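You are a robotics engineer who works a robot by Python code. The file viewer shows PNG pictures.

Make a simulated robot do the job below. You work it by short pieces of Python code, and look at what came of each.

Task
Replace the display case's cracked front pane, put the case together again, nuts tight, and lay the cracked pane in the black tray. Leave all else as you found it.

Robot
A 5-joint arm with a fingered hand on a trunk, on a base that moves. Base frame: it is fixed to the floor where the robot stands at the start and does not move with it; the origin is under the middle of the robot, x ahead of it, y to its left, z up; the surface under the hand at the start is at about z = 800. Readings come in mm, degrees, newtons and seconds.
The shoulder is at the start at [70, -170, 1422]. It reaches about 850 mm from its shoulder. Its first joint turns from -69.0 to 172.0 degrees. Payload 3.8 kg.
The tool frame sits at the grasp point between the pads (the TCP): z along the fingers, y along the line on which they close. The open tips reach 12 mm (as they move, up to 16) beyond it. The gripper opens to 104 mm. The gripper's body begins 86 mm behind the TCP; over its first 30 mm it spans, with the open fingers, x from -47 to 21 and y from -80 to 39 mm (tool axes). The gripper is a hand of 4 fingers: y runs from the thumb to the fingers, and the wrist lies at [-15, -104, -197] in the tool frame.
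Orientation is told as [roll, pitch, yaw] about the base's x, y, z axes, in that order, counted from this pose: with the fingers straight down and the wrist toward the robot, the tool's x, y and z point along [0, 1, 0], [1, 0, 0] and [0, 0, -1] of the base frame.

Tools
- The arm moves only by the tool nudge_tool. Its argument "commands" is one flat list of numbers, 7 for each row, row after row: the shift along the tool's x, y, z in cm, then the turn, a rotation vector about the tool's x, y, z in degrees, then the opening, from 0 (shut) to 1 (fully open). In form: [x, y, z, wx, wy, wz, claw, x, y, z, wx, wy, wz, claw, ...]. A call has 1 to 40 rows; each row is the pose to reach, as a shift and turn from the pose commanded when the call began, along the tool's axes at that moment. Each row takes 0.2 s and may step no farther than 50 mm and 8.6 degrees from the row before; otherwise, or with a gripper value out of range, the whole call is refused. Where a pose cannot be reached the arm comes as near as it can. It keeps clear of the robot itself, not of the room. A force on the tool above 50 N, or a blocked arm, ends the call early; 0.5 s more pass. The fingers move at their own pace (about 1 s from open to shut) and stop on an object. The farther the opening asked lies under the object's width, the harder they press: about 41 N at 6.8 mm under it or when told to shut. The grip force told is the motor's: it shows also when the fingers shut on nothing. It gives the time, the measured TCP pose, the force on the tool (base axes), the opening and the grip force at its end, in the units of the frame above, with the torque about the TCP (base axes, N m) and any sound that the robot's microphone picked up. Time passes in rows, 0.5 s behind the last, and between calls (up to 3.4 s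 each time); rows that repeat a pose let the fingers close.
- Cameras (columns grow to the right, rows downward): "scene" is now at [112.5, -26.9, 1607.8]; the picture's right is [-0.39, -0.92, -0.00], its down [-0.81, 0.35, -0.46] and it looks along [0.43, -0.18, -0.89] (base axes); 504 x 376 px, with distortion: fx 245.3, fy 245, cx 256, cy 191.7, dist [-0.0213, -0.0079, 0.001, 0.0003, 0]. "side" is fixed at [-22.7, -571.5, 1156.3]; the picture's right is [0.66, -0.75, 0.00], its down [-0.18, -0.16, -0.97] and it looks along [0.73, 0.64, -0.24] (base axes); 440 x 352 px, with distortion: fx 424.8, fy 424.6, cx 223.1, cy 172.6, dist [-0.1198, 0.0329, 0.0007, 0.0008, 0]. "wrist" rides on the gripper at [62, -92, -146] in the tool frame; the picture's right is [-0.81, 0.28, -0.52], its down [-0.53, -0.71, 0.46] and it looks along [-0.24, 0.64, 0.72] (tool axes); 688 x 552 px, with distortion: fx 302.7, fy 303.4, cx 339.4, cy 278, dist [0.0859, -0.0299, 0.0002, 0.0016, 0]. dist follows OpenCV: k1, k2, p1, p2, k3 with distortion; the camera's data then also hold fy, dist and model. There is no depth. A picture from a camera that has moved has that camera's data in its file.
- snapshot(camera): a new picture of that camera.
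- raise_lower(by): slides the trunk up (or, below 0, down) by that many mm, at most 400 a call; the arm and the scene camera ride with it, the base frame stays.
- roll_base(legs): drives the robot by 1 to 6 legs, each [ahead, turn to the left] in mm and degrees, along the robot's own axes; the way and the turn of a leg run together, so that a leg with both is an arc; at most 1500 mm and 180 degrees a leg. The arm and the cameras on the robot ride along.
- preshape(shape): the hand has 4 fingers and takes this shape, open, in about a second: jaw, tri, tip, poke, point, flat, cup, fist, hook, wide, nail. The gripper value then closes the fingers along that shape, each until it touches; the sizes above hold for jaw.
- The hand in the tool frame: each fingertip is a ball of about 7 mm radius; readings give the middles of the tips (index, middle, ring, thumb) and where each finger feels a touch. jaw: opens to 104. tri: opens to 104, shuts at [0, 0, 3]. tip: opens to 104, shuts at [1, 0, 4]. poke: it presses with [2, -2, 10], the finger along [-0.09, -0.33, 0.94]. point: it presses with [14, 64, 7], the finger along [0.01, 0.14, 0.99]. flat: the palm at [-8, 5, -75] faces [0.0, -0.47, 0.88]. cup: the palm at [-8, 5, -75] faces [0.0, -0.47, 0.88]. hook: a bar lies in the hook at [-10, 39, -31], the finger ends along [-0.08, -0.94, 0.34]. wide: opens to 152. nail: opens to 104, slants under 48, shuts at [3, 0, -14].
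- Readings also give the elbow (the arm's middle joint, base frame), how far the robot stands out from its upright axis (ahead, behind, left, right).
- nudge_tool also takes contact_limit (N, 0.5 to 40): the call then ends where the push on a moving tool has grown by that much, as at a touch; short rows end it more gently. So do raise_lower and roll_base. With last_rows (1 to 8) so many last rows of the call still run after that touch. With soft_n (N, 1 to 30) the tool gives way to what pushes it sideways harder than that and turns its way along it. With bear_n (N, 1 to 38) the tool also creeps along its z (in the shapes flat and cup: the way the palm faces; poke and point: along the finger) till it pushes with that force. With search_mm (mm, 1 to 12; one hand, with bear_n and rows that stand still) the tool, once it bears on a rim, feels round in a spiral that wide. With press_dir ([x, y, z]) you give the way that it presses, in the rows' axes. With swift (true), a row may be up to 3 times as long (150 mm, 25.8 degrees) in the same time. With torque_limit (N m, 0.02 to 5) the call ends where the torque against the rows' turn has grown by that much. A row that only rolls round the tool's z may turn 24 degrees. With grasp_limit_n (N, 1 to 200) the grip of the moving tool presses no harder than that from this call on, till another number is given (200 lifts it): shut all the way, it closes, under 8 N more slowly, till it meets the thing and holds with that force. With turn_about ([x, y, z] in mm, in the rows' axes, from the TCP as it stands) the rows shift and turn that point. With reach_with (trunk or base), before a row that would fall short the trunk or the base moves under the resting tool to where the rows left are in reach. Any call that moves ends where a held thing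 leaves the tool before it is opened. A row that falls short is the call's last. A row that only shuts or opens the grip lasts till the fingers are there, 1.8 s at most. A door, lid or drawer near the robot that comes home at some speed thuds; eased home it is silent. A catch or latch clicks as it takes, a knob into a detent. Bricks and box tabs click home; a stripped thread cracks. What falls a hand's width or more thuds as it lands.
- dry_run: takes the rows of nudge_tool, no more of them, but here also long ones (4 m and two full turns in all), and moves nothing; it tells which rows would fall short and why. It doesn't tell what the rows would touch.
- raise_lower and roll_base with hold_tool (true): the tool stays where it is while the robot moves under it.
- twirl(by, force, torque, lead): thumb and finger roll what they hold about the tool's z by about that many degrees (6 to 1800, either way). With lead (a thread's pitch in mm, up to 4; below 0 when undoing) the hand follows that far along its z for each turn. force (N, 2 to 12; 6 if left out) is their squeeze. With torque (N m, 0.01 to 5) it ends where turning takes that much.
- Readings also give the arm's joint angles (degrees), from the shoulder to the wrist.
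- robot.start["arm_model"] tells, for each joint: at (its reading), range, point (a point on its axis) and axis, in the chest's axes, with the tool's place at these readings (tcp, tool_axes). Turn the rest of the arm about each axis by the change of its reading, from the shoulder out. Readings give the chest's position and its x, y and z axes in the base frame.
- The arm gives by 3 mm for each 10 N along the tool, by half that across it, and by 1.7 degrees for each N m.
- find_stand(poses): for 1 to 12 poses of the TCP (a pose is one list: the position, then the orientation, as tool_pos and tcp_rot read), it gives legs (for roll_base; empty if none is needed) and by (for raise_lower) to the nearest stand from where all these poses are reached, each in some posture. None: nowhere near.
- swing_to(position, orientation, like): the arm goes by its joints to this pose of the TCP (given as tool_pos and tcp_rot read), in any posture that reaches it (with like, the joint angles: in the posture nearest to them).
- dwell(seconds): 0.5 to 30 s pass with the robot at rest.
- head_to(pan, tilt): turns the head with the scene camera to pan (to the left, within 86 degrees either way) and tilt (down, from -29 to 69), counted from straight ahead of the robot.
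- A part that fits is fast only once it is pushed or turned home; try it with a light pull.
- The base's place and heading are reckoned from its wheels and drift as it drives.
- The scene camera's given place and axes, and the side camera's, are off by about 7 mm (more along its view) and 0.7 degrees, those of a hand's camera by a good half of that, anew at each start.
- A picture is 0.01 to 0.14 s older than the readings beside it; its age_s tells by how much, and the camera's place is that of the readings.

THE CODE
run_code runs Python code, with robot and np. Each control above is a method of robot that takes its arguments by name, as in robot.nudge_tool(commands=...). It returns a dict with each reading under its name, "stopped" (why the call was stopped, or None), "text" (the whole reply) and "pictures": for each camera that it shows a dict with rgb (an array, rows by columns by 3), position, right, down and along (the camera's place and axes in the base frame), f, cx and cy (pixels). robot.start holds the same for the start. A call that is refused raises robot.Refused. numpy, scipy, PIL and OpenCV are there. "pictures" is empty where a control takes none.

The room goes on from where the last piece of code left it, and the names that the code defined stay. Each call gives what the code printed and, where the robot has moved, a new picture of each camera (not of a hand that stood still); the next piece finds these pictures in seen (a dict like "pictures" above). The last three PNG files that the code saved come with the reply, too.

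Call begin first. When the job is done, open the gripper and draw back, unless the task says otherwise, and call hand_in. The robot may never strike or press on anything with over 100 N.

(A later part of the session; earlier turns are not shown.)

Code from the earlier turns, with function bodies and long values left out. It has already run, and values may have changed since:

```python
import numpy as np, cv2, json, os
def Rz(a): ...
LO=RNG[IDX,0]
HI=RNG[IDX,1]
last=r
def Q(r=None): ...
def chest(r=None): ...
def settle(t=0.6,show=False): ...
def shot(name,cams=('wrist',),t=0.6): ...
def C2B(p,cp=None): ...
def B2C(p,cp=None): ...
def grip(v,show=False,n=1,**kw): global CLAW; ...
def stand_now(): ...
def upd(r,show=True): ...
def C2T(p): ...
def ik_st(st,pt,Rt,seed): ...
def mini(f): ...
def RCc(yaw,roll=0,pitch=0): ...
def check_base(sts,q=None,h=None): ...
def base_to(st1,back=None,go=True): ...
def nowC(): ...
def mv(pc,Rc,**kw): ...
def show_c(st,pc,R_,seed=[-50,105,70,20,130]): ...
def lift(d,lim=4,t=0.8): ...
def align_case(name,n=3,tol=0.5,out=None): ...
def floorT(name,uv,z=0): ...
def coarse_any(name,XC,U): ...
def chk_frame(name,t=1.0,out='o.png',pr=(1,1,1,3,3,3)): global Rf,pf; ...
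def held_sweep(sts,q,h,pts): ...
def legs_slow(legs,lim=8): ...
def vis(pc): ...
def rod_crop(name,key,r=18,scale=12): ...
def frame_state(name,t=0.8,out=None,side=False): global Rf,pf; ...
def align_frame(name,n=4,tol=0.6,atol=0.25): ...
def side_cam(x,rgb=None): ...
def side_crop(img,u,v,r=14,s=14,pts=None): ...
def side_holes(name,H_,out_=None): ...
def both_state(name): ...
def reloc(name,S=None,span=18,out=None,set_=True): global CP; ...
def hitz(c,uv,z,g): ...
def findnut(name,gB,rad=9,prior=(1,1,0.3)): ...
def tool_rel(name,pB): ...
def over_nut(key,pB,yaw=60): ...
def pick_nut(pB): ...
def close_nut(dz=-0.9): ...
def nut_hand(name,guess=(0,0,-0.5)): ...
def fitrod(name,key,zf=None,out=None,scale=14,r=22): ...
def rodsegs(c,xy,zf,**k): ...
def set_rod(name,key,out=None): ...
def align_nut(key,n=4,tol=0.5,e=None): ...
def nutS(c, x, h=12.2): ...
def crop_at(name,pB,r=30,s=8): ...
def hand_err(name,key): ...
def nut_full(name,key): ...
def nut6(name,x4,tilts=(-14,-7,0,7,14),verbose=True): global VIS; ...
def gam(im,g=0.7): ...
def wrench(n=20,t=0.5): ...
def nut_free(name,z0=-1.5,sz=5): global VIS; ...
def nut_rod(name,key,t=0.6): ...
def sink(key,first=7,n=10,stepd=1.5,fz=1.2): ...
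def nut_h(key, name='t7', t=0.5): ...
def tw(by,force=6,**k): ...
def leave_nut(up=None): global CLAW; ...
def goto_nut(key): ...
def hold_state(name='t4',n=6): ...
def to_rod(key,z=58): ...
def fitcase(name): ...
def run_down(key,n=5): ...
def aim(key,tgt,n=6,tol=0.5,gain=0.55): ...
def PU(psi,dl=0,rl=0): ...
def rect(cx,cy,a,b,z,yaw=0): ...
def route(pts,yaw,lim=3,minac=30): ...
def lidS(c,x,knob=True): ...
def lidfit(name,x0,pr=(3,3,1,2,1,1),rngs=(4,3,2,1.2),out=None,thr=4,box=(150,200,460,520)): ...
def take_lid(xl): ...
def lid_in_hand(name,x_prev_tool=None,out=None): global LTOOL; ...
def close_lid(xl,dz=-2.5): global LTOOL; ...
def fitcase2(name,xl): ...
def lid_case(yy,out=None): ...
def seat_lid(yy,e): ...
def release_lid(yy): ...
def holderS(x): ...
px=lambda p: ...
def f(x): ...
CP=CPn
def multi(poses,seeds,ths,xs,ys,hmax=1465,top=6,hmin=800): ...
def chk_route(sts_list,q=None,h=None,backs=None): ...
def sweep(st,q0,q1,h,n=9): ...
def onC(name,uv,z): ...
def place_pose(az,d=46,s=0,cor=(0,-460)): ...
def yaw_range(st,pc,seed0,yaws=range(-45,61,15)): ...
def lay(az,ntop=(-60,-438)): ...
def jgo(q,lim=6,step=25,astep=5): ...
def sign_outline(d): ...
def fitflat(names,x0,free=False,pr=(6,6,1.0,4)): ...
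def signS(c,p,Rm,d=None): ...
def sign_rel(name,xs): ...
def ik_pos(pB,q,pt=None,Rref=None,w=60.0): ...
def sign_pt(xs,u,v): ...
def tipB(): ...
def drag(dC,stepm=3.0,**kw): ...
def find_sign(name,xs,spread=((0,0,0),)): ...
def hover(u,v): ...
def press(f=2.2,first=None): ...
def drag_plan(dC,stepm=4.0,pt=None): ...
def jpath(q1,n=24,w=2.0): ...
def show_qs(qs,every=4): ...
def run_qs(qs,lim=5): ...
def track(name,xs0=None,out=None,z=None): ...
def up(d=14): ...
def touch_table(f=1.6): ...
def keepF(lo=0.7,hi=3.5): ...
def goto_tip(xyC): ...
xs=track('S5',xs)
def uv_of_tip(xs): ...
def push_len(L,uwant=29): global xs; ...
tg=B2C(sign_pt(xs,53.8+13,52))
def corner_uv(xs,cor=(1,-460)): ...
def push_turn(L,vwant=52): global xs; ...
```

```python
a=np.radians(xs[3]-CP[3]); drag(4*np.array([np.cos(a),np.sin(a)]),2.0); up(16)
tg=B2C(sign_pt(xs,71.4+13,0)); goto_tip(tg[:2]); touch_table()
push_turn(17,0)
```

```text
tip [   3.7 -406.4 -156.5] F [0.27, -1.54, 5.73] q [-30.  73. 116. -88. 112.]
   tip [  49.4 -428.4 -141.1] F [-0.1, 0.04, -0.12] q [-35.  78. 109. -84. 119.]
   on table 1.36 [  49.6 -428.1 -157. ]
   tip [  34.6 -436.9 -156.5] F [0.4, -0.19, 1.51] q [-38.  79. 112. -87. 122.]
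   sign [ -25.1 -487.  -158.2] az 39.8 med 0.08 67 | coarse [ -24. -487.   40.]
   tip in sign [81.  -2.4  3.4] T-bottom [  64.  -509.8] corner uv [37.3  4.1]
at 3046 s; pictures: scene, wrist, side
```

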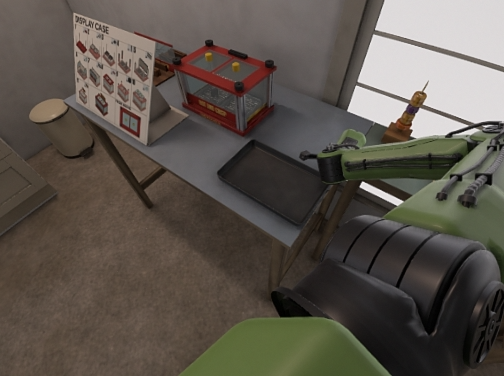

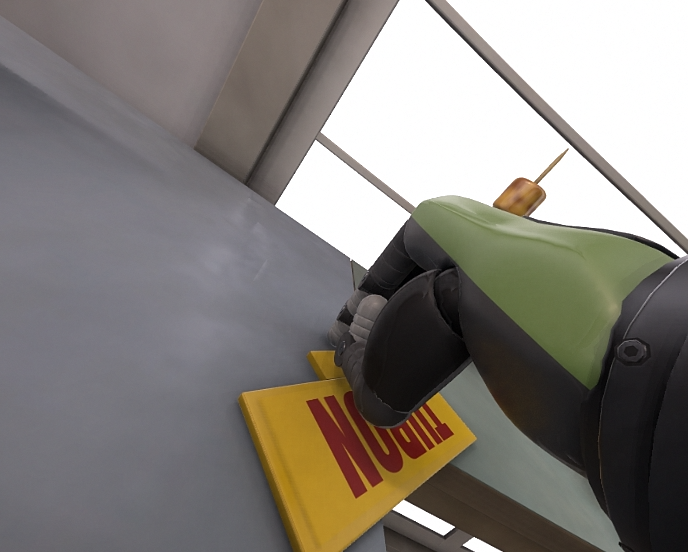

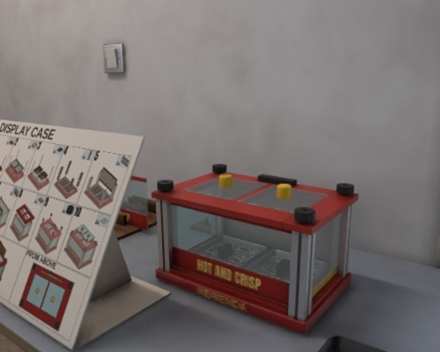

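```python
push_turn(11,0)
a=np.radians(xs[3]-CP[3]); drag(4*np.array([np.cos(a),np.sin(a)]),2.0); up(20); up(80)
shot('S6',('wrist','scene')); xs=track('S6',xs,'a.png'); print(corner_uv(xs))
```

```text
tip [  25.4 -442.7 -157. ] F [0.84, 0.08, 2.09] q [-40.  80. 114. -90. 125.]
   sign [ -30.8 -493.6 -158.5] az 40.1 med 0.13 66 | coarse [ -30. -493.   40.]
   tip in sign [77.8  1.1  3.2] T-bottom [  58.3 -516. ] corner uv [46.   5.2]
   tip [  30.2 -440.6 -155.2] F [0.75, -1.08, 4.42] q [-39.  80. 114. -89. 123.]
   sign [ -31.1 -494.1 -157.9] az 40.3 med 0.08 57 | coarse [ -30. -494.   40.]
[46.55  5.22]
at 3054 s; pictures: scene, wrist, side, a.png
```

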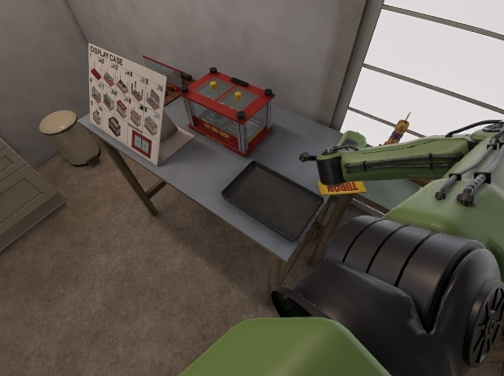

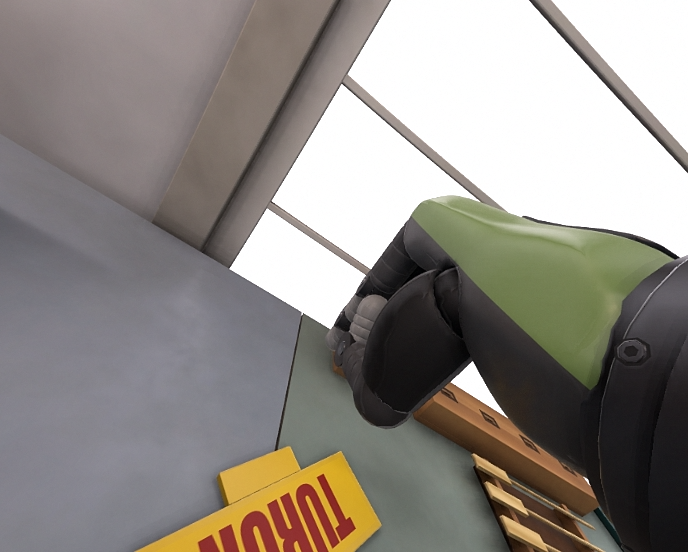

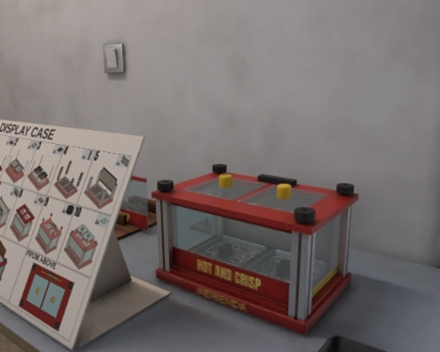

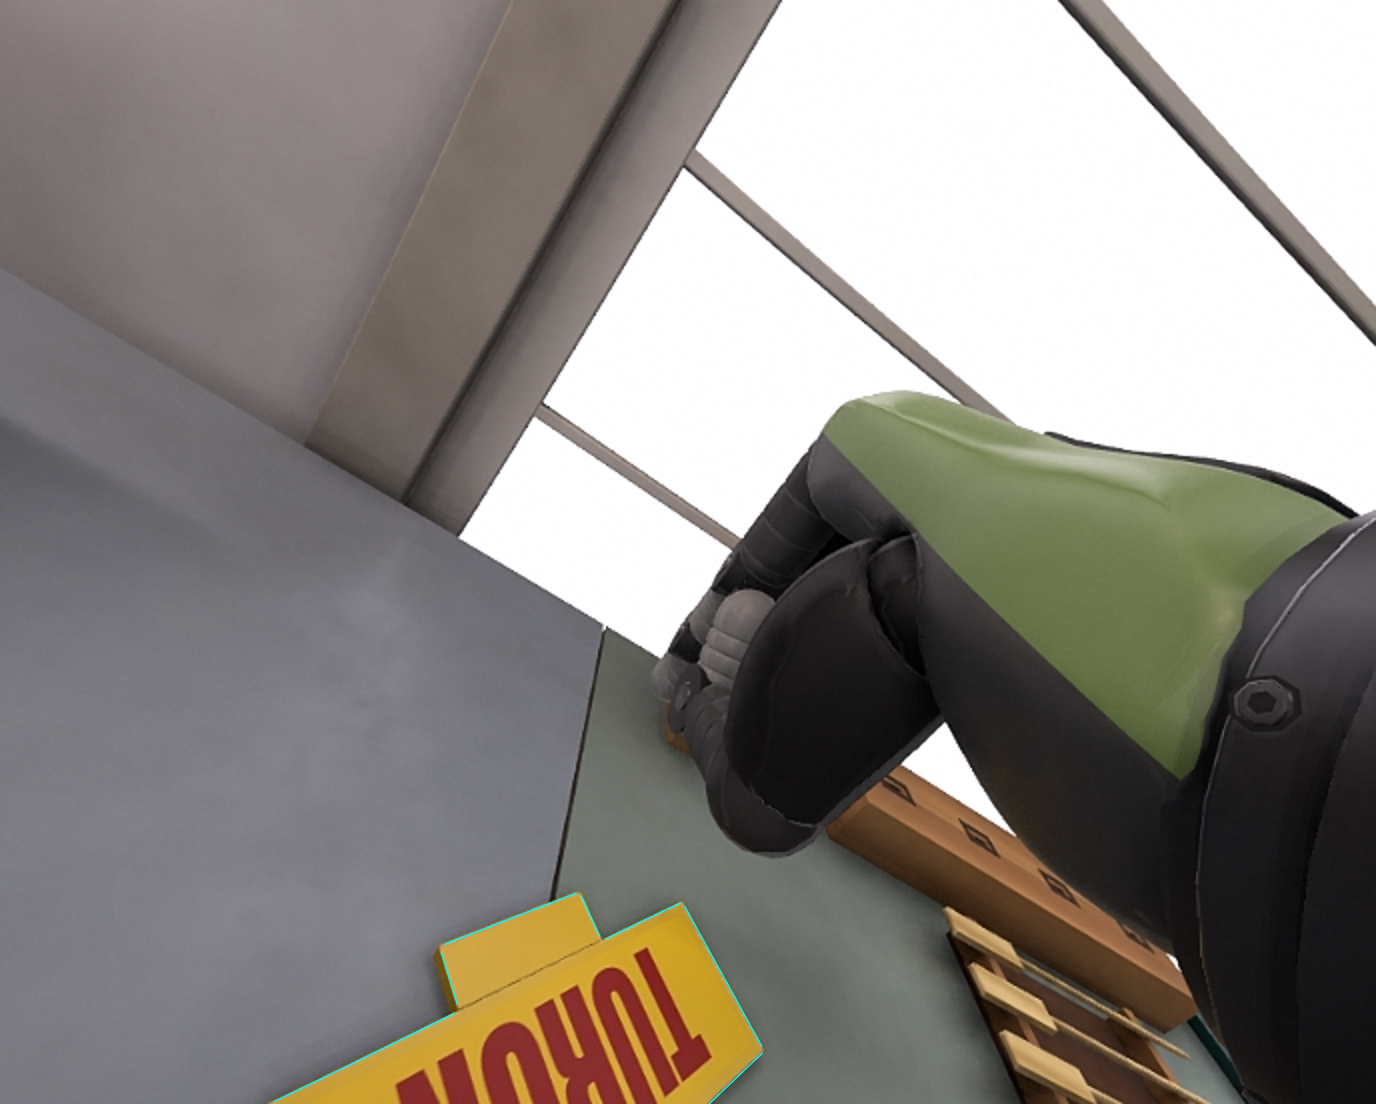

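```python
import inspect
print(xs, CP, stand_now())
print(nowC())
```

```text
[ 525.55 -640.53  804.17   48.16] [ 488.94 -146.81  962.1     7.85] [-147.97 -847.25   75.88]
(array([  29.63, -442.76,  -54.38]), array([[ 0.  ,  0.86,  0.5 ],
       [ 1.  ,  0.  , -0.01],
       [-0.01,  0.5 , -0.86]]))
at 3054 s; pictures: none, as the robot has not moved
```

```python
for n in ['PU','RCc','mv','jgo','jpath','run_qs','show_qs','base_to','ik_st','track','reloc','lift','up','nudgeC','fine','sign_pt','signS','armclear','show_c']:
    print('#####',n)
    try: print(mini(globals()[n])[:1800])
    except Exception as e: print('ERR',e)
```

```text
print('at',p.round(1),'q',Q().round(),'h',round(chest()[0][2]),'F',last['contact_force']); RET r
##### jgo
#CALL_KW; r=('step', 'astep', 'contact_limit'); settle(0.6); print('q',Q().round(1),'tcp',nowC()[0].round(),'h',chest()[0][2],'F',last['mean force']); err=np.abs((Q()-q)).max(); IF_FALSE (errbool(>)4); #RAISE_VARARGS; RET None
##### jpath
q0=Q(); p0=fkw(q0)[0]; ('p1', 'q0')=fkw(q1)[0]; ('qs', 'q0')=[?]; q=?; t=FOR (np.arange(1,(n+1))/n); ql=(q0+((np.array(q1)-q0)*t)); xy=(p0[None:2]+((p1[None:2]-p0[None:2])*t)); #MAKE_FUNCTION; #SET_FUNCTION_ATTRIBUTEclosure; IF_FALSE (tbool(<)1); J; #CALL_KW; ('q', 'qs')=('bounds',).x; [(LO+1),(HI-1)].append(q); J; np.array(q1,float); RET qs
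##### run_qs
#SWAP; #SWAP; q=FOR []; #LIST_APPEND; J; fkw(q); ps=q; q=qs; i=FOR range(0,(len(ps)-1),38); #CALL_KW; r=lim(('commands', 'contact_limit'),False); IF_TRUE (SHORT in r); J; print('short:',r[SHORT]); J; flat(rows_of(ps[i:(i+39)],CLAW)); settle(0.6); err=np.abs((Q()-qs[-1])).max(); print('q',Q().round(1),'tcp',nowC()[0].round(1),'h',chest()[0][2],'F',last['mean force'],'err',round(err,1)); IF_FALSE (errbool(>)4); #RAISE_VARARGS; RET None; #SWAP; Halt('joint error'); #SWAP; q=robot.nudge_tool; #RERAISE
##### show_qs
st=stand_now(); h=chest()[0][2]; #SWAP; #SWAP; q=FOR []; #LIST_APPEND; J; armpts(st,q,h); A=q; q=qs; k=FOR ('el', 'wr', 'tcp', 'cam'); #SWAP; #SWAP; ('a', 'a')=FOR []; #LIST_APPEND; J; a[k]; #SWAP; a=A; P=?(np.array); print(k,'min',P.min(0).round(),'max',P.max(0).round()); J; ?; #SWAP; #SWAP; q=FOR []; #LIST_APPEND; J; fkw(q); ps=q; q=qs; #MAKE_FUNCTION; #MAKE_FUNCTION; #SWAP; #SWAP; q=FOR []; #LIST_APPEND; J; armclear(st,q,h); #SWAP; q=q; round(max(<code>(zip(ps,ps[1:None])()),1),round,max(<code>(zip(ps,ps[1:None])()),1),'sheet',np.min(qs,0).round()); RET None; #SWAP; 'max step'; #SWAP; q=print; #RERAISE; #SWAP; ?; #SWAP; a=?; #RERAISE; #SWAP; ?; #SWAP; q=?; #RERAISE; #SWAP; ?; #SWAP; q=?; #RERAISE
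##### base_to
#CALL_KW; ('legs', 'sts')=('back',); print('legs',np.round(legs,1).tolist()); ('bc', 'ac')=check_base(sts); xm=^; IF_TRUE go; RET None; IF_FALSE (bcbool(>)20); IF_FALSE (acbool(>)40); IF_TRUE (xmbool(<)160); #RAISE_VARARGS; #SWAP; #SWAP; ('a', 'b')=FOR []; IF_TRUE (abs(a)bool(>)0.5); IF_TRUE (abs(b)bool(>)0.1); J; #LIST_APPEND; J; [float(a),float(b)]; legs=^; a=b; b=a; #CALL_KW; r=legs(('legs',)); settle(1.0); print('stand',stand_now()); RET None; #SWAP; robot.roll_base; #SWAP; b=upd; a=legs; #RERAISE
##### ik_st
('Rb', 'Rb')=Rz(st[2]); pl=(?.T@(np.array(pt,float)-[st[0],st[1],0])); Rl=(Rb.T@Rt); q=np.array(seed,float); #MAKE_FUNCTION; #SET_FUNCTION_ATTRIBUTEclosure; res=<code>; it=FOR range(30); f=res(q); IF_FALSE (np.linalg.norm(f)bool(<)0.01); #SWAP; [q,(pt[2]-fk5(q)[0][2])]; RET [Rl,pl]; #SWAP; #SWAP; ('e', 'res')=FOR []; #LIST_APPEND; J; ((e((q+(0.001*e)))-f)/0.001); #SWAP; e=np.eye(5); J=?(np.array).T; ('d', 'q')=-np.linalg.solve(((J.T@J)+(1e-06*np.eye(5))),(J.T@f)); q=(?+(d*min(1,(10/np.abs(d).max())))); J; ?; RET (None, None); #SWAP; ?; #SWAP; e=?; #RERAISE
##### track
('c', 'c')=cam_(name); ('rgb', 'z')=?['rgb'].astype(int); IF_NOT_NONE ?; J; z=z; gx=np.arange(-140,200,1.5); gy=np.arange(-640,-220,1.5); ('X', 'Y')=np.meshgrid(gx,gy); ('P', 'z')=C2B(np.c_[[X.ravel(),Y.ravel(),np.zeros(X.size)]]); P[[:,2]]=^; ('uv', 'uv')=fproj(c,P); ok=(((((CP[2]-159.0)[[:,0]]>1)&(uv[[:,0]]<686))&(uv[[:,1]]>1))&(uv[[:,1]]<550)); u=np.clip(uv[[:,0]],0,687).round().astype(int); v=np.clip(uv[[:,1]],0,551).round().astype(int); ('col', 'ok')=rgb[[v,u]]; ok=(?&=(hm(name)[[v,u]]==0)); ys=(((col[[:,0]]-col[[:,2]])>70)&(col[[:,0]]>=col[[:,1]])); val=np.where(ok,np.where(ys,1.0,-0.6),0).reshape(X.shape).astype(np.float32); a0=(xs0[3]-CP[3]); best=None; a=FOR np.arange((a0-30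),(a0+31),2.0); T=np.zeros((121, 121),np.float32); O=(((sign_outline(SD)@Rz(a)[[None:2,None:2]].T)/1.5)+60); #CALL_KW; ('shift',); #CALL_KW; r_=('borderType',); j=np.unravel_index(r_.argmax(),r_.shape); i=^; IF_NONE best; IF_TRUE (r_[[j,i]]bool(>)best[0]); J; best=[r_[[j,i]],gx[i],gy[j],a]; J; cv2.BORDER_CONSTANT; g=np.r_[[C2B([best[1],best[2],0])[None:2],z,(best[3]+CP[3])]]; #CALL_KW; x=('pr',); med=^; n_=^; sd=^; print('   sign',B2C(x[None:3]).round(1),('az %.1f'%(x[3]-CP[3])),'med',round(med,2),n_,'| coarse',np.round(best[1:None],0)); IF_FALSE out; #SWAP; #SWAP; a=FOR []; b=^; #LIST_APPEND; J; [B2C(a),B2C(b)]; #SWAP; b=b; a=a; draw_on(name,signS(c,x[None:3],Rz(x[3])),(0, 0, 688, 552),2,out); RET x; #SWAP; (4, 4, 0.7, 3); #SWAP; b=g; a=[name]; #RERAISE
##### reloc
IF_NOT_NONE S; J; S=S; c=cam_(name); m=hm(name); g=cv2.GaussianBlur(c['rgb'].astype(np.float32),(0, 0),1.5); #MAKE_FUNCTION; #SET_FUNCTION_ATTRIBUTEclosure; gm=[g](<code>(range(3)())); gm=(np.minimum(gm,120)*(m==0)); #SWAP; #SWAP; ('a', 'b')=FOR []; #LIST_APPEND; J; np.linspace(a,b,max(2,int((np.linalg.norm((b-a))/8)))); #SWAP; b=^; a=b; P_=S(a); cand=[]; dy=FOR np.arange(-1.5,1.6,0.75); B_=((P_@Rz((CP[3]+dy)).T)+CP[None:3]); dx=FOR np.arange(-span,(span+1),2.0); dyy=FOR np.arange(-span,(span+1),2.0); uv=fproj(c,(B_+[dx,dyy,0])); #CALL_KW; 1([('order',).sum(),dx,dyy,dy]); J; [uv[[:,1]],uv[[:,0]]]; J; gm; J; map_coordinates; _=max(cand); ('dx', 'dyy')=^; dy=^; #MAKE_FUNCTION; #SET_FUNCTION_ATTRIBUTEclosure; fn=<code>; #CALL_KW; x=('rngs',); med=^; E_=^; sd=^; print(name,'case',x,'med',round(med,2),len(E_[0]),'shift',(x-CP).round(1)); IF_FALSE set_; CP=np.array([x[0],x[1],962.1,x[3]]); IF_FALSE out; draw_on(name,S,(0, 0, 688, 552),2,out); RET x; #SWAP; (3, 2, 1.5, 1.2); #SWAP; b=(4, 4, 0.5, 1); a=(CP+[dx,dyy,0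,dy]); #RERAISE
##### lift
#CALL_KW; r=lim(('by', 'contact_limit'),False); settle(t); #COPY; IF_TRUE r['stopped']; last['moment']; float(d)(print,'  z',nowC()[0].round(1),'F',last['mean force'],'M',''); IF_FALSE r['stopped']; #RAISE_VARARGS; RET None
##### up
#CALL_KW; float(d)(('by',),False); settle(0.5); RET None; #PUSH_EXC_INFO; #CHECK_EXC_MATCH; IF_FALSE Halt; e_=robot.raise_lower; print('  (',e_,')'); #POP_EXCEPT; e_=None; #DELETE_FASTe_; J; e_=None; #DELETE_FASTe_; #RERAISE; #RERAISE; #COPY; #POP_EXCEPT; #RERAISE
##### nudgeC
('pm', 'Rm')=fkw(Q()); dR=(RB(Rot.from_rotvec(np.radians(rv)).as_matrix())@Rz(-CP[3])); IF_NOT_NONE about; J; a=about; ('p1', 'dR')=((a+(dR@(pm-a)))+(Rz(CP[3])@[d[0],d[1],0])); R1=(pm@Rm); ('qs', 'ps')=path_xy(p1[None:2],R1,4,1); dz=(p1[2]-ps[-1][0][2]); IF_FALSE (dzbool(>)0.4); #CALL_KW; float(dz)(('by',),False); settle(0.5); #BUILD_CONST_KEY_MAP; #DICT_MERGE; #CALL_FUNCTION_EX; r=kw; settle(0.5); IF_FALSE (dzbool(<)-0.4); #CALL_KW; float(dz)(('by',),False); settle(0.5); RET r
##### fine
i=FOR range(n); ('p', 'R')=tcp(); e=(np.array(pos)-p); ea=np.degrees(Rot.from_matrix((R1@R.T)).magnitude()); IF_FALSE (np.linalg.norm(e[None:2])bool(<)tol); IF_FALSE (eabool(<)0.25); ^; J; ('pm', '_')=fkw(Q()); #CALL_KW; ('show',); settle(0.5); J; False; IF_FALSE (abs((pos[2]-tcp()[0][2]))bool(>)tol); zmove(pos[2]); settle(0.5); IF_FALSE show; #CALL_KW; B2C(tcp()[0])('err',(tcp()[0]-pos),'rot err',Rot.from_matrix((tcp()[1]@R1.T)).as_rotvec,True,('degrees',)); RET None; RET None
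##### sign_pt
('a', 'xs')=np.radians(xs[3]); RET ((?[None:3]+(u*np.array([np.cos(a),np.sin(a),0])))+(v*np.array([-np.sin(a),np.cos(a),0])))
##### signS
IF_NOT_NONE d; J; d=d; P=sign_outline(d); S=[]; i=FOR range(8); ('b', 'a')=P[((i+1)%8)]; ('e', 'e')=(b-a); u=(P[i]/np.linalg.norm(e)); S.append([np.r_[[(a+(u*1.5)),0]],np.r_[[(b-(u*1.5)),0]]]); J; SD; RET ((np.array(S)@Rm.T)+p)
##### armclear
IF_NOT_NONE X; J; X=X; ('p', 'R')=fk5(q); pp=^; Rb=Rz(st[2]); #MAKE_FUNCTION; #SET_FUNCTION_ATTRIBUTEclosure; f=<code>; ('w', 'e')=f(pp[3]); s=f(pp[2]); RET np.array([(segd(s,e,X)-60),(segd(e,w,X)-48),(segd(w,f((p+(R@(-12, -20, -90)))),X)-48),(segd(f((p+(R@(0, -60, -150)))),f((p+(R@CT))),X)-25),(segd(f((p+(R@(0, -55, -90)))),f((p+(R@(0, -25, 0)))),X)-18)])
##### show_c
c_=cond(np.array(st,float),pc,R_,seed); IF_NOT_NONE c_; RET 'None'; #FORMAT_WITH_SPEC; #FORMAT_WITH_SPEC; #FORMAT_WITH_SPEC; #FORMAT_WITH_SPEC; #FORMAT_WITH_SPEC; #BUILD_STRING; RET '.0f'
at 3054 s; pictures: none, as the robot has not moved
```

```python
from PIL import Image
for c in ['scene','side','wrist']:
    r=robot.snapshot(camera=c)
    im=r['pictures'][c]['rgb']
    Image.fromarray(im).resize((im.shape[1]*2,im.shape[0]*2),Image.LANCZOS).save(f'now_{c}.png')
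```

```text
at 3054 s; pictures: now_scene.png, now_side.png, now_wrist.png
```

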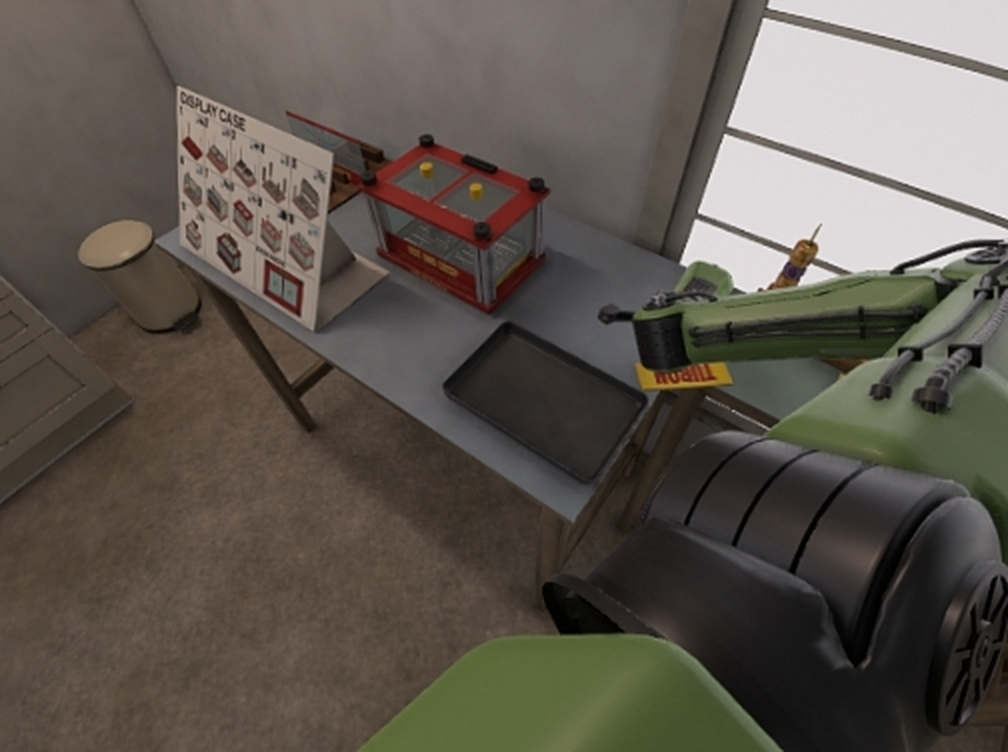

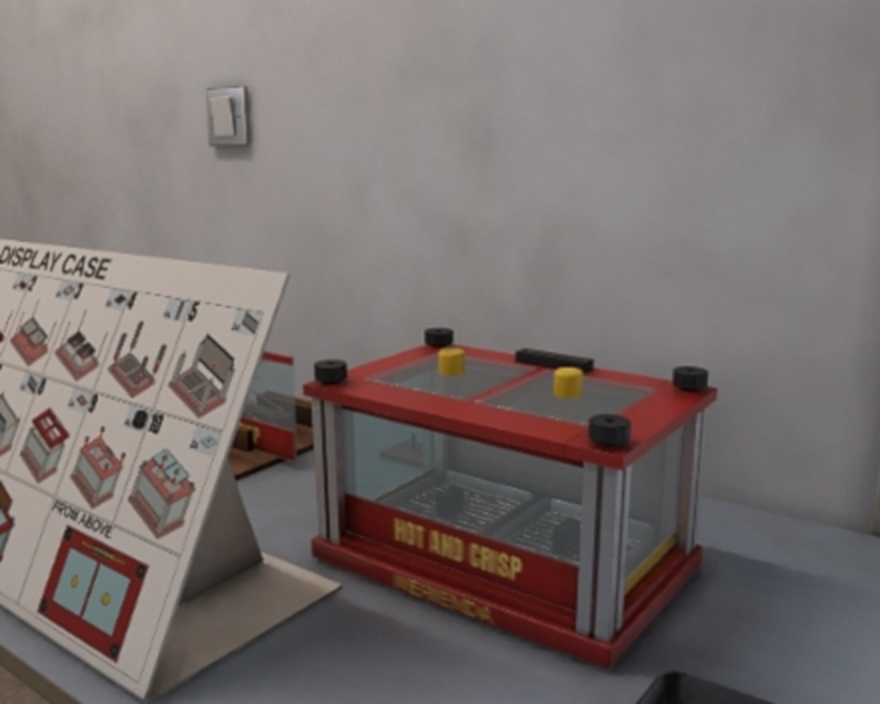

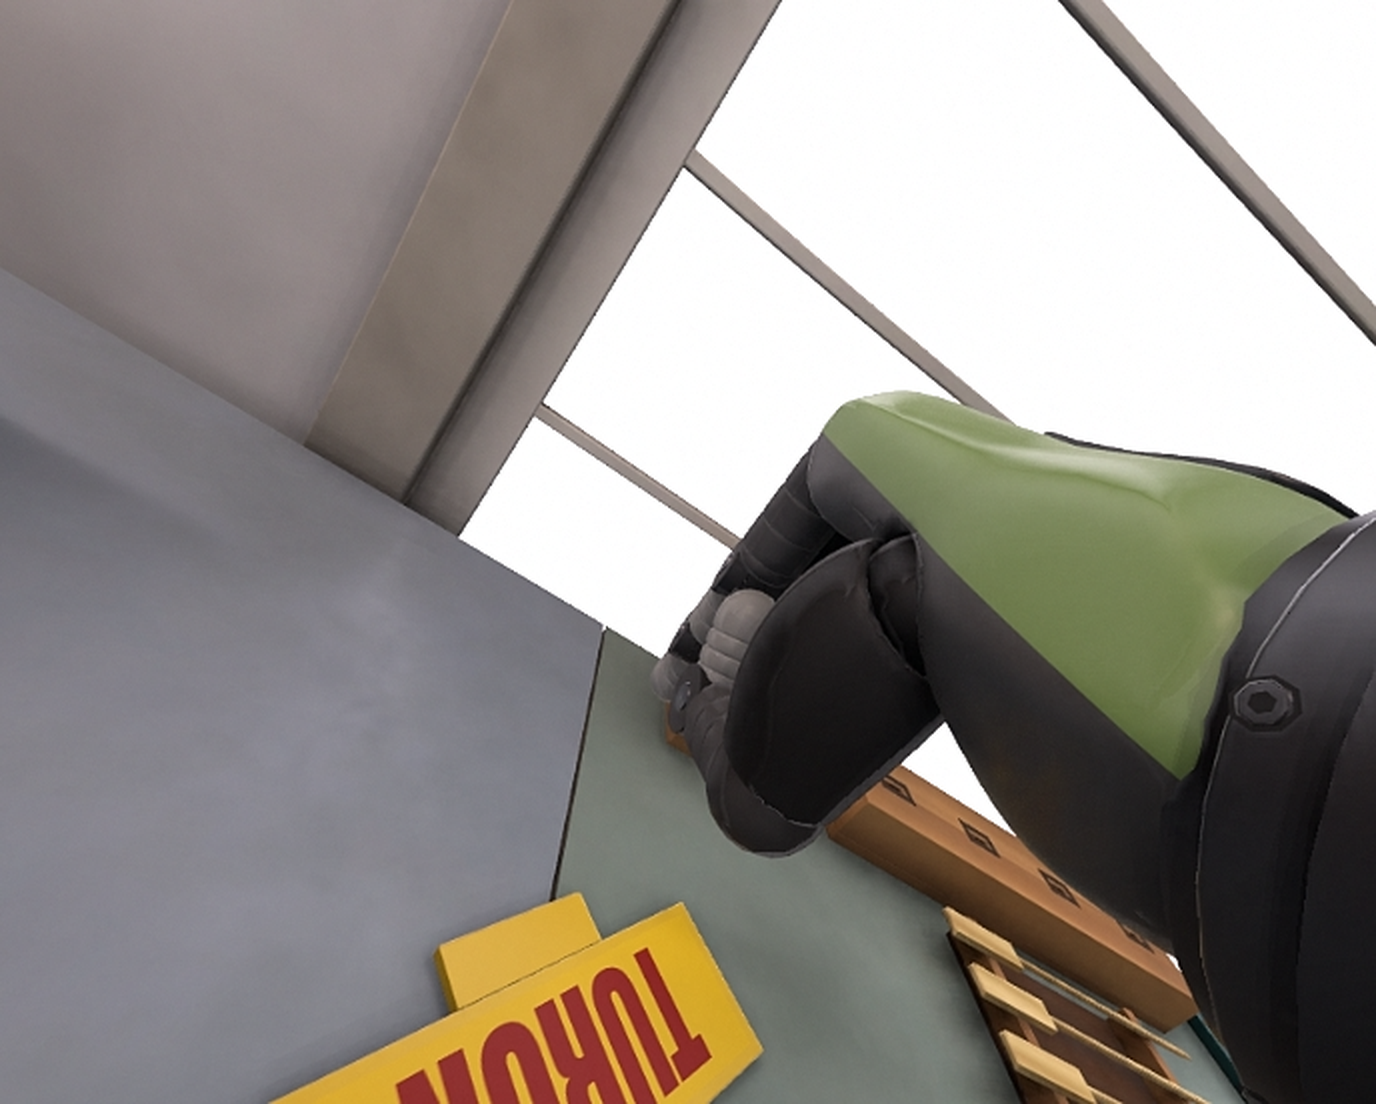

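```python
lift(1470-chest()[0][2])
r=robot.preshape(shape='tri'); upd(r,False); CLAW=1.0
print(r['text'][:1500])
print(mini(sweep)[:800]); print(mini(check_base)[:900]); print(mini(PU)[:500]); print(mini(RCc)[:500])
ST1=(-260,-700,60)
pS=np.array([-31,-494,-160.0]); d_=np.array([np.cos(np.radians(40.3)),np.sin(np.radians(40.3)),0])
for back in [-11,0,30,60,100,140]:
    print(back,show_c(ST1,pS-back*d_,PU(40.3),[-26,51,62,9,-120]))
base_to(ST1,go=False)
```

```text
z [  30.8 -442.9  164.5] F [0.23, -0.08, 0.17] M [0.0, -0.02, 0.0] 
time_s: 3070.3
tool_pos: [580.5, -581.1, 1126.6]
tcp_rot: [-0.4, -30.1, 8.1]
contact_force: [0.3, -0.4, 0.3]
moment: [0.02, 0.0, 0.02]
width: 92.5
grasp_force: 0.0
shape: tri
fingertips: [[6.9, 55.7, 4.2], [-9.0, 50.1, 3.6], [-25.3, -6.4, -55.5], [1.6, -54.6, 2.5]]
joint angles: [-39.1, 79.7, 0.0, 113.5, 0.0, -88.8, 123.6]
elbow: [451.0, -848.9, 1405.8]
trunk travel left (down, up): [-923.0, 17.0]
robot x, y, heading: [-55.4, -849.4, 83.6]
stands out: [369.0, 272.0, 309.0, 659.0]
chest position: [-52.9, -849.2, 1470.1]
chest axes: [[0.1093, 0.994, 0.0], [-0.994, 0.1093, 0.0003], [0.0003, 0.0, 1.0]]
head pan, tilt: [-39.9, 54.9]
#SWAP; #SWAP; t=FOR []; #LIST_APPEND; J; armpts(np.array(st,float),(np.array(q0)+((np.array(q1)-np.array(q0))*t)),h); A=t; t=np.linspace(0,1,n); k=FOR ('el', 'wr', 'tcp', 'cam'); #SWAP; #SWAP; ('a', 'a')=FOR []; #LIST_APPEND; J; a[k]; #SWAP; a=A; P=?(np.array); print(k,'min',P.min(0).round(),'max',P.max(0).round()); J; ?; #SWAP; #SWAP; ('a', 'a')=FOR []; #LIST_APPEND; J; a['tcp'].round().tolist(); #SWAP; a=A; ?(print,'tcp'); RET None; #SWAP; ?; #SWAP; t=?; #RERAISE; #SWAP; ?; #SWAP; a=?; #RERAISE; #SWAP; ?; #SWAP; a=?; #RERAISE
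IF_NOT_NONE q; J; ('q', 'h')=q; IF_NOT_NONE Q(); J; h=h; #MAKE_FUNCTION; bc=<code>(sts()); #SWAP; #SWAP; s=FOR []; #LIST_APPEND; J; armclear(s,q,h); #SWAP; s=s; ac=np.min(sts,0); #SWAP; #SWAP; s=FOR []; #LIST_APPEND; J; armpts(s,q,h); #SWAP; s=s; ap=sts; #MAKE_FUNCTION; xm=<code>(ap()); #MAKE_FUNCTION; #SET_FUNCTION_ATTRIBUTEclosure; round(bc)('arm-sheet',ac.round(),'max C x',round(xm),'low z',round,min,[ap](<code>(ap[0]()))); RET [bc,ac.min(),xm]; #SWAP; 'base clear'; #SWAP; s=print; #RERAISE; #SWAP; max; #SWAP; s=min; #RERAISE
('a', 'd')=np.radians([psi,dl]); z=np.array([(np.cos(a)*np.cos(d)),(np.sin(a)*np.cos(d)),-np.sin(d)]); y=np.array([(-np.cos(a)*np.sin(d)),(-np.sin(a)*np.sin(d)),-np.cos(d)]); RET (np.c_[[np.cross(y,z),y,z]]@Rz(rl))
RET (((Rz(yaw)@Rx(roll))@Ry(pitch))@R0)
-11 h1316 g1.6 mg41 ac585 bc131
0 h1332 g1.5 mg43 ac590 bc131
30 h1369 g1.3 mg43 ac604 bc131
60 h1398 g1.1 mg36 ac617 bc131
100 h1423 g0.9 mg24 ac635 bc131
140 h1436 g0.7 mg12 ac654 bc131
legs [[0.0, 51.3], [185.6, 0.0], [0.0, -67.2]]
base clear 36 arm-sheet [392. 306. 175. 255. 130.] max C x 30 low z 164
at 3070 s; pictures: scene, wrist, side
```

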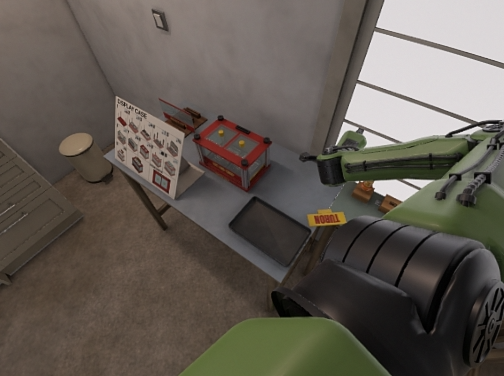

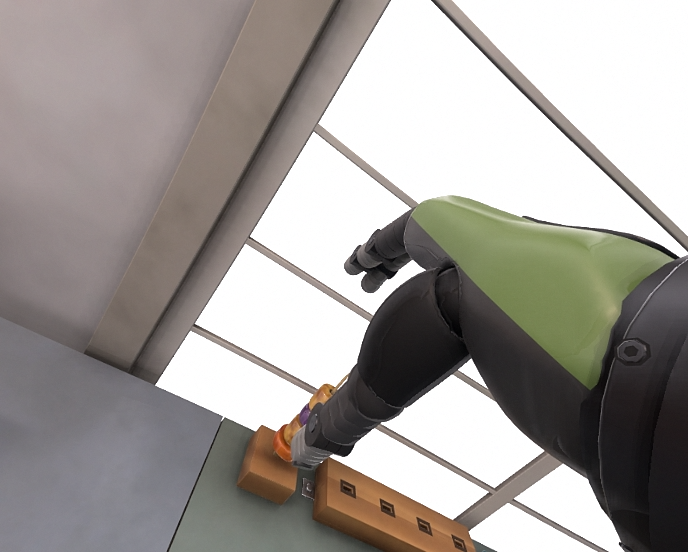

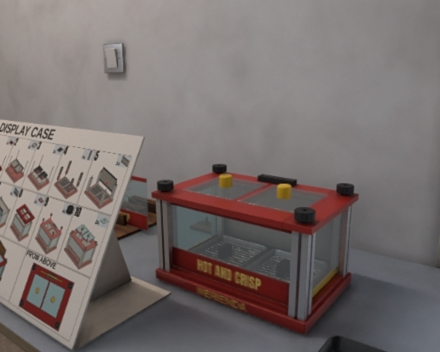

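```python
base_to(ST1)
st=stand_now()
q1,h1=ik_st(st,C2T(pS-40*d_),PU(40.3),[-26,51,62,9,-120]); print(q1,h1)
sweep(st,Q(),q1,1470)
print(LO,HI)
```

```text
legs [[0.0, 51.3], [185.6, 0.0], [0.0, -67.2]]
base clear 36 arm-sheet [392. 306. 175. 255. 130.] max C x 30 low z 164
t 3077.6 pos [500.2, -666.1, 1126.9] rot [-0.6, -30.1, -10.2] F [-0.1, 0.4, 0.4] w 100.5 g 0.1 q [-39.1, 79.7, 113.5, -88.8, 123.5] h 1470.4 base [-183.0, -722.3, 65.4]  
stand [-260.26 -702.47   57.66]
[ -23.04   42.97   55.23   14.33 -128.22] 1356.6238878276329
el min [-407. -717.  268.] max [-291. -691.  442.]
wr min [-244. -636.   58.] max [-181. -468.  282.]
tcp min [ -62. -576.  -47.] max [ -13. -514.  164.]
cam min [-199. -670.   45.] max [-132. -406.  244.]
tcp [[-60.0, -514.0, 164.0], [-52.0, -532.0, 122.0], [-43.0, -551.0, 87.0], [-32.0, -567.0, 58.0], [-20.0, -576.0, 32.0], [-13.0, -574.0, 8.0], [-15.0, -562.0, -13.0], [-30.0, -543.0, -31.0], [-62.0, -520.0, -47.0]]
[ -66.  -23.    2. -115. -172.] [170. 147. 144. 115. 172.]
at 3079 s; pictures: scene, wrist, side
```

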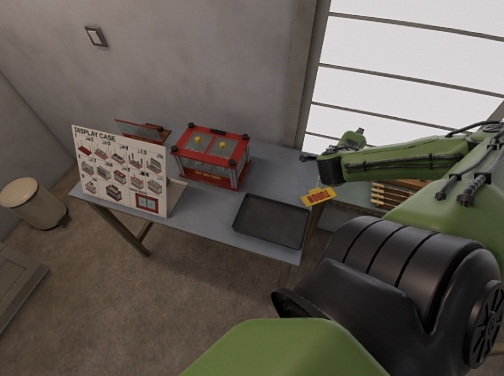

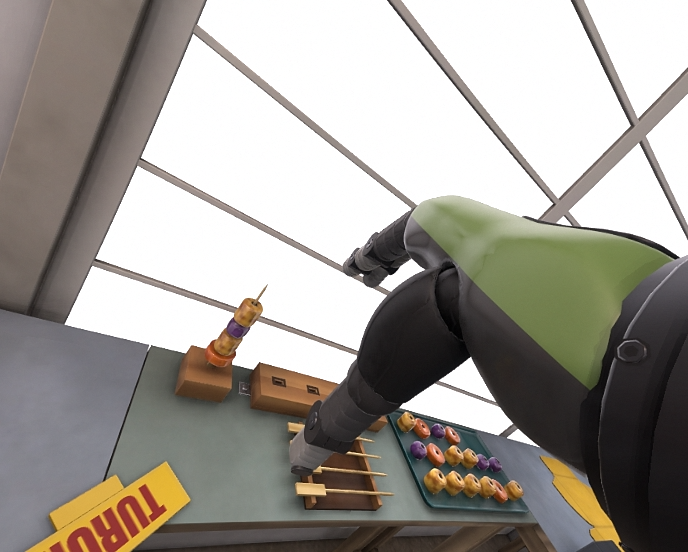

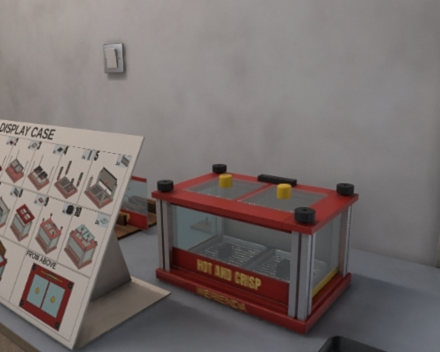

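```python
grip(0.45)
jgo(q1)
print(nowC())
shot('pu0',('wrist','scene'))
xs=track('pu0',xs,'t.png')
```

```text
t 3093.1 pos [498.8, -672.3, 913.8] rot [18.9, 89.8, -113.1] F [-0.4, -0.2, -0.8] w 46.8 g 0.1 q [-23.1, 42.8, 55.2, 14.1, -128.4] h 1470.5 base [-183.0, -722.3, 65.5]  
q [ -23.2   42.9   55.4   14.  -128.2] tcp [ -63. -521.  -48.] h 1470.5 F [-0.01, 0.36, -0.03]
(array([ -62.84, -521.28,  -47.57]), array([[ 0.64, -0.  ,  0.76],
       [-0.76, -0.  ,  0.64],
       [ 0.  , -1.  , -0.01]]))
   sign [ -29.3 -503.2 -159.4] az 39.9 med 0.07 57 | coarse [ -30. -504.   40.]
at 3094 s; pictures: scene, wrist, side, t.png
```

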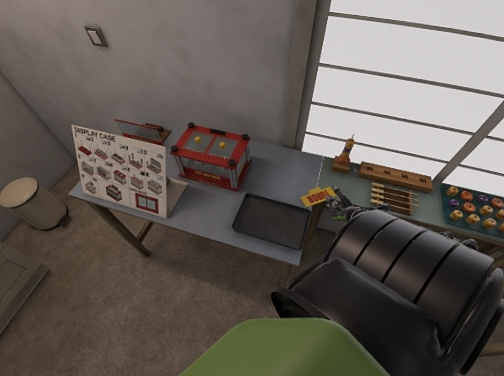

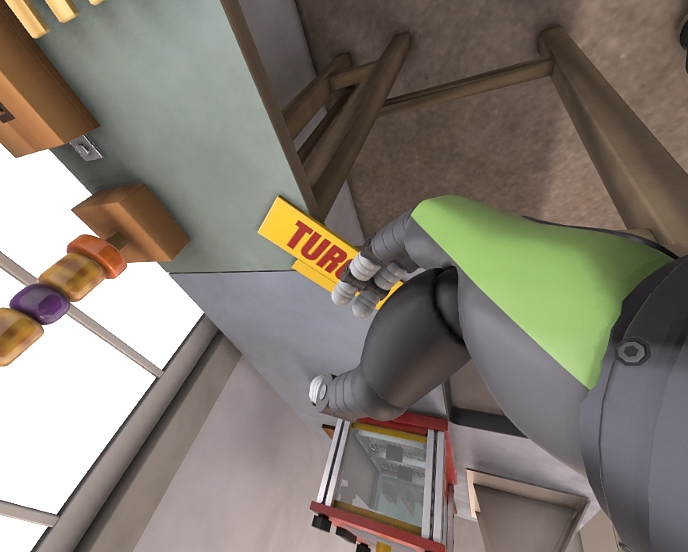

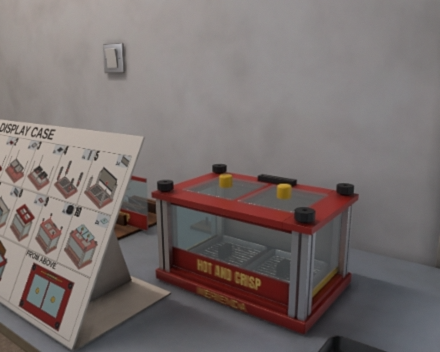

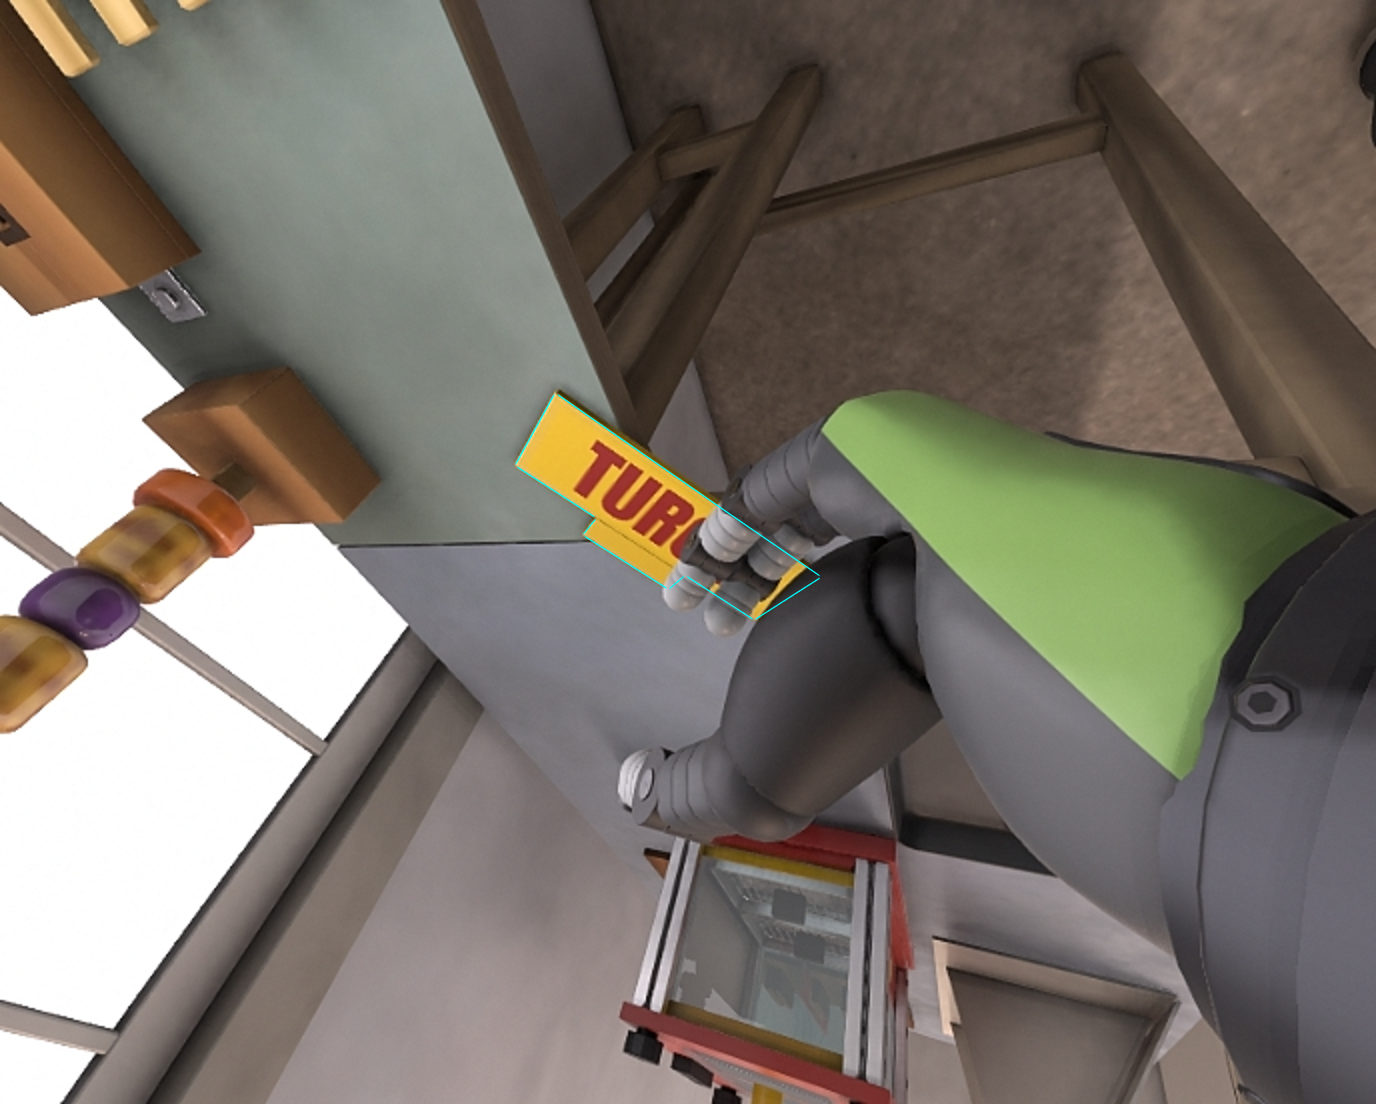

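```python
az=xs[3]-CP[3]
p=B2C(sign_pt(xs,-40,0))
mv(p[:2],PU(az),contact_limit=4)
settle(0.5)
print(nowC())
lift(-60,3)
shot('pu1',('wrist',))
xs1=track('pu1',xs,'t.png')
print(last['fingertips'])
```

```text
at [ -58.5 -529.2  -46.9] q [ -23.   43.   53.   16. -128.] h 1470 F [-0.2, 0.1, 0.5]
(array([ -58.49, -529.23,  -46.92]), array([[ 0.64,  0.  ,  0.77],
       [-0.77,  0.  ,  0.64],
       [-0.  , -1.  ,  0.  ]]))
  z [ -60.3 -529.2 -107.9] F [0.08, -0.04, 0.19] M [0.02, 0.0, 0.0] 
   sign [ -31.3 -501.2 -158.5] az 40.0 med 0.06 61 | coarse [ -30. -500.   40.]
[[8.8, 30.0, 4.3], [-8.0, 31.2, 3.6], [-24.3, -7.1, -55.0], [0.6, -30.6, 3.2]]
at 3102 s; pictures: scene, wrist, side, t.png
```

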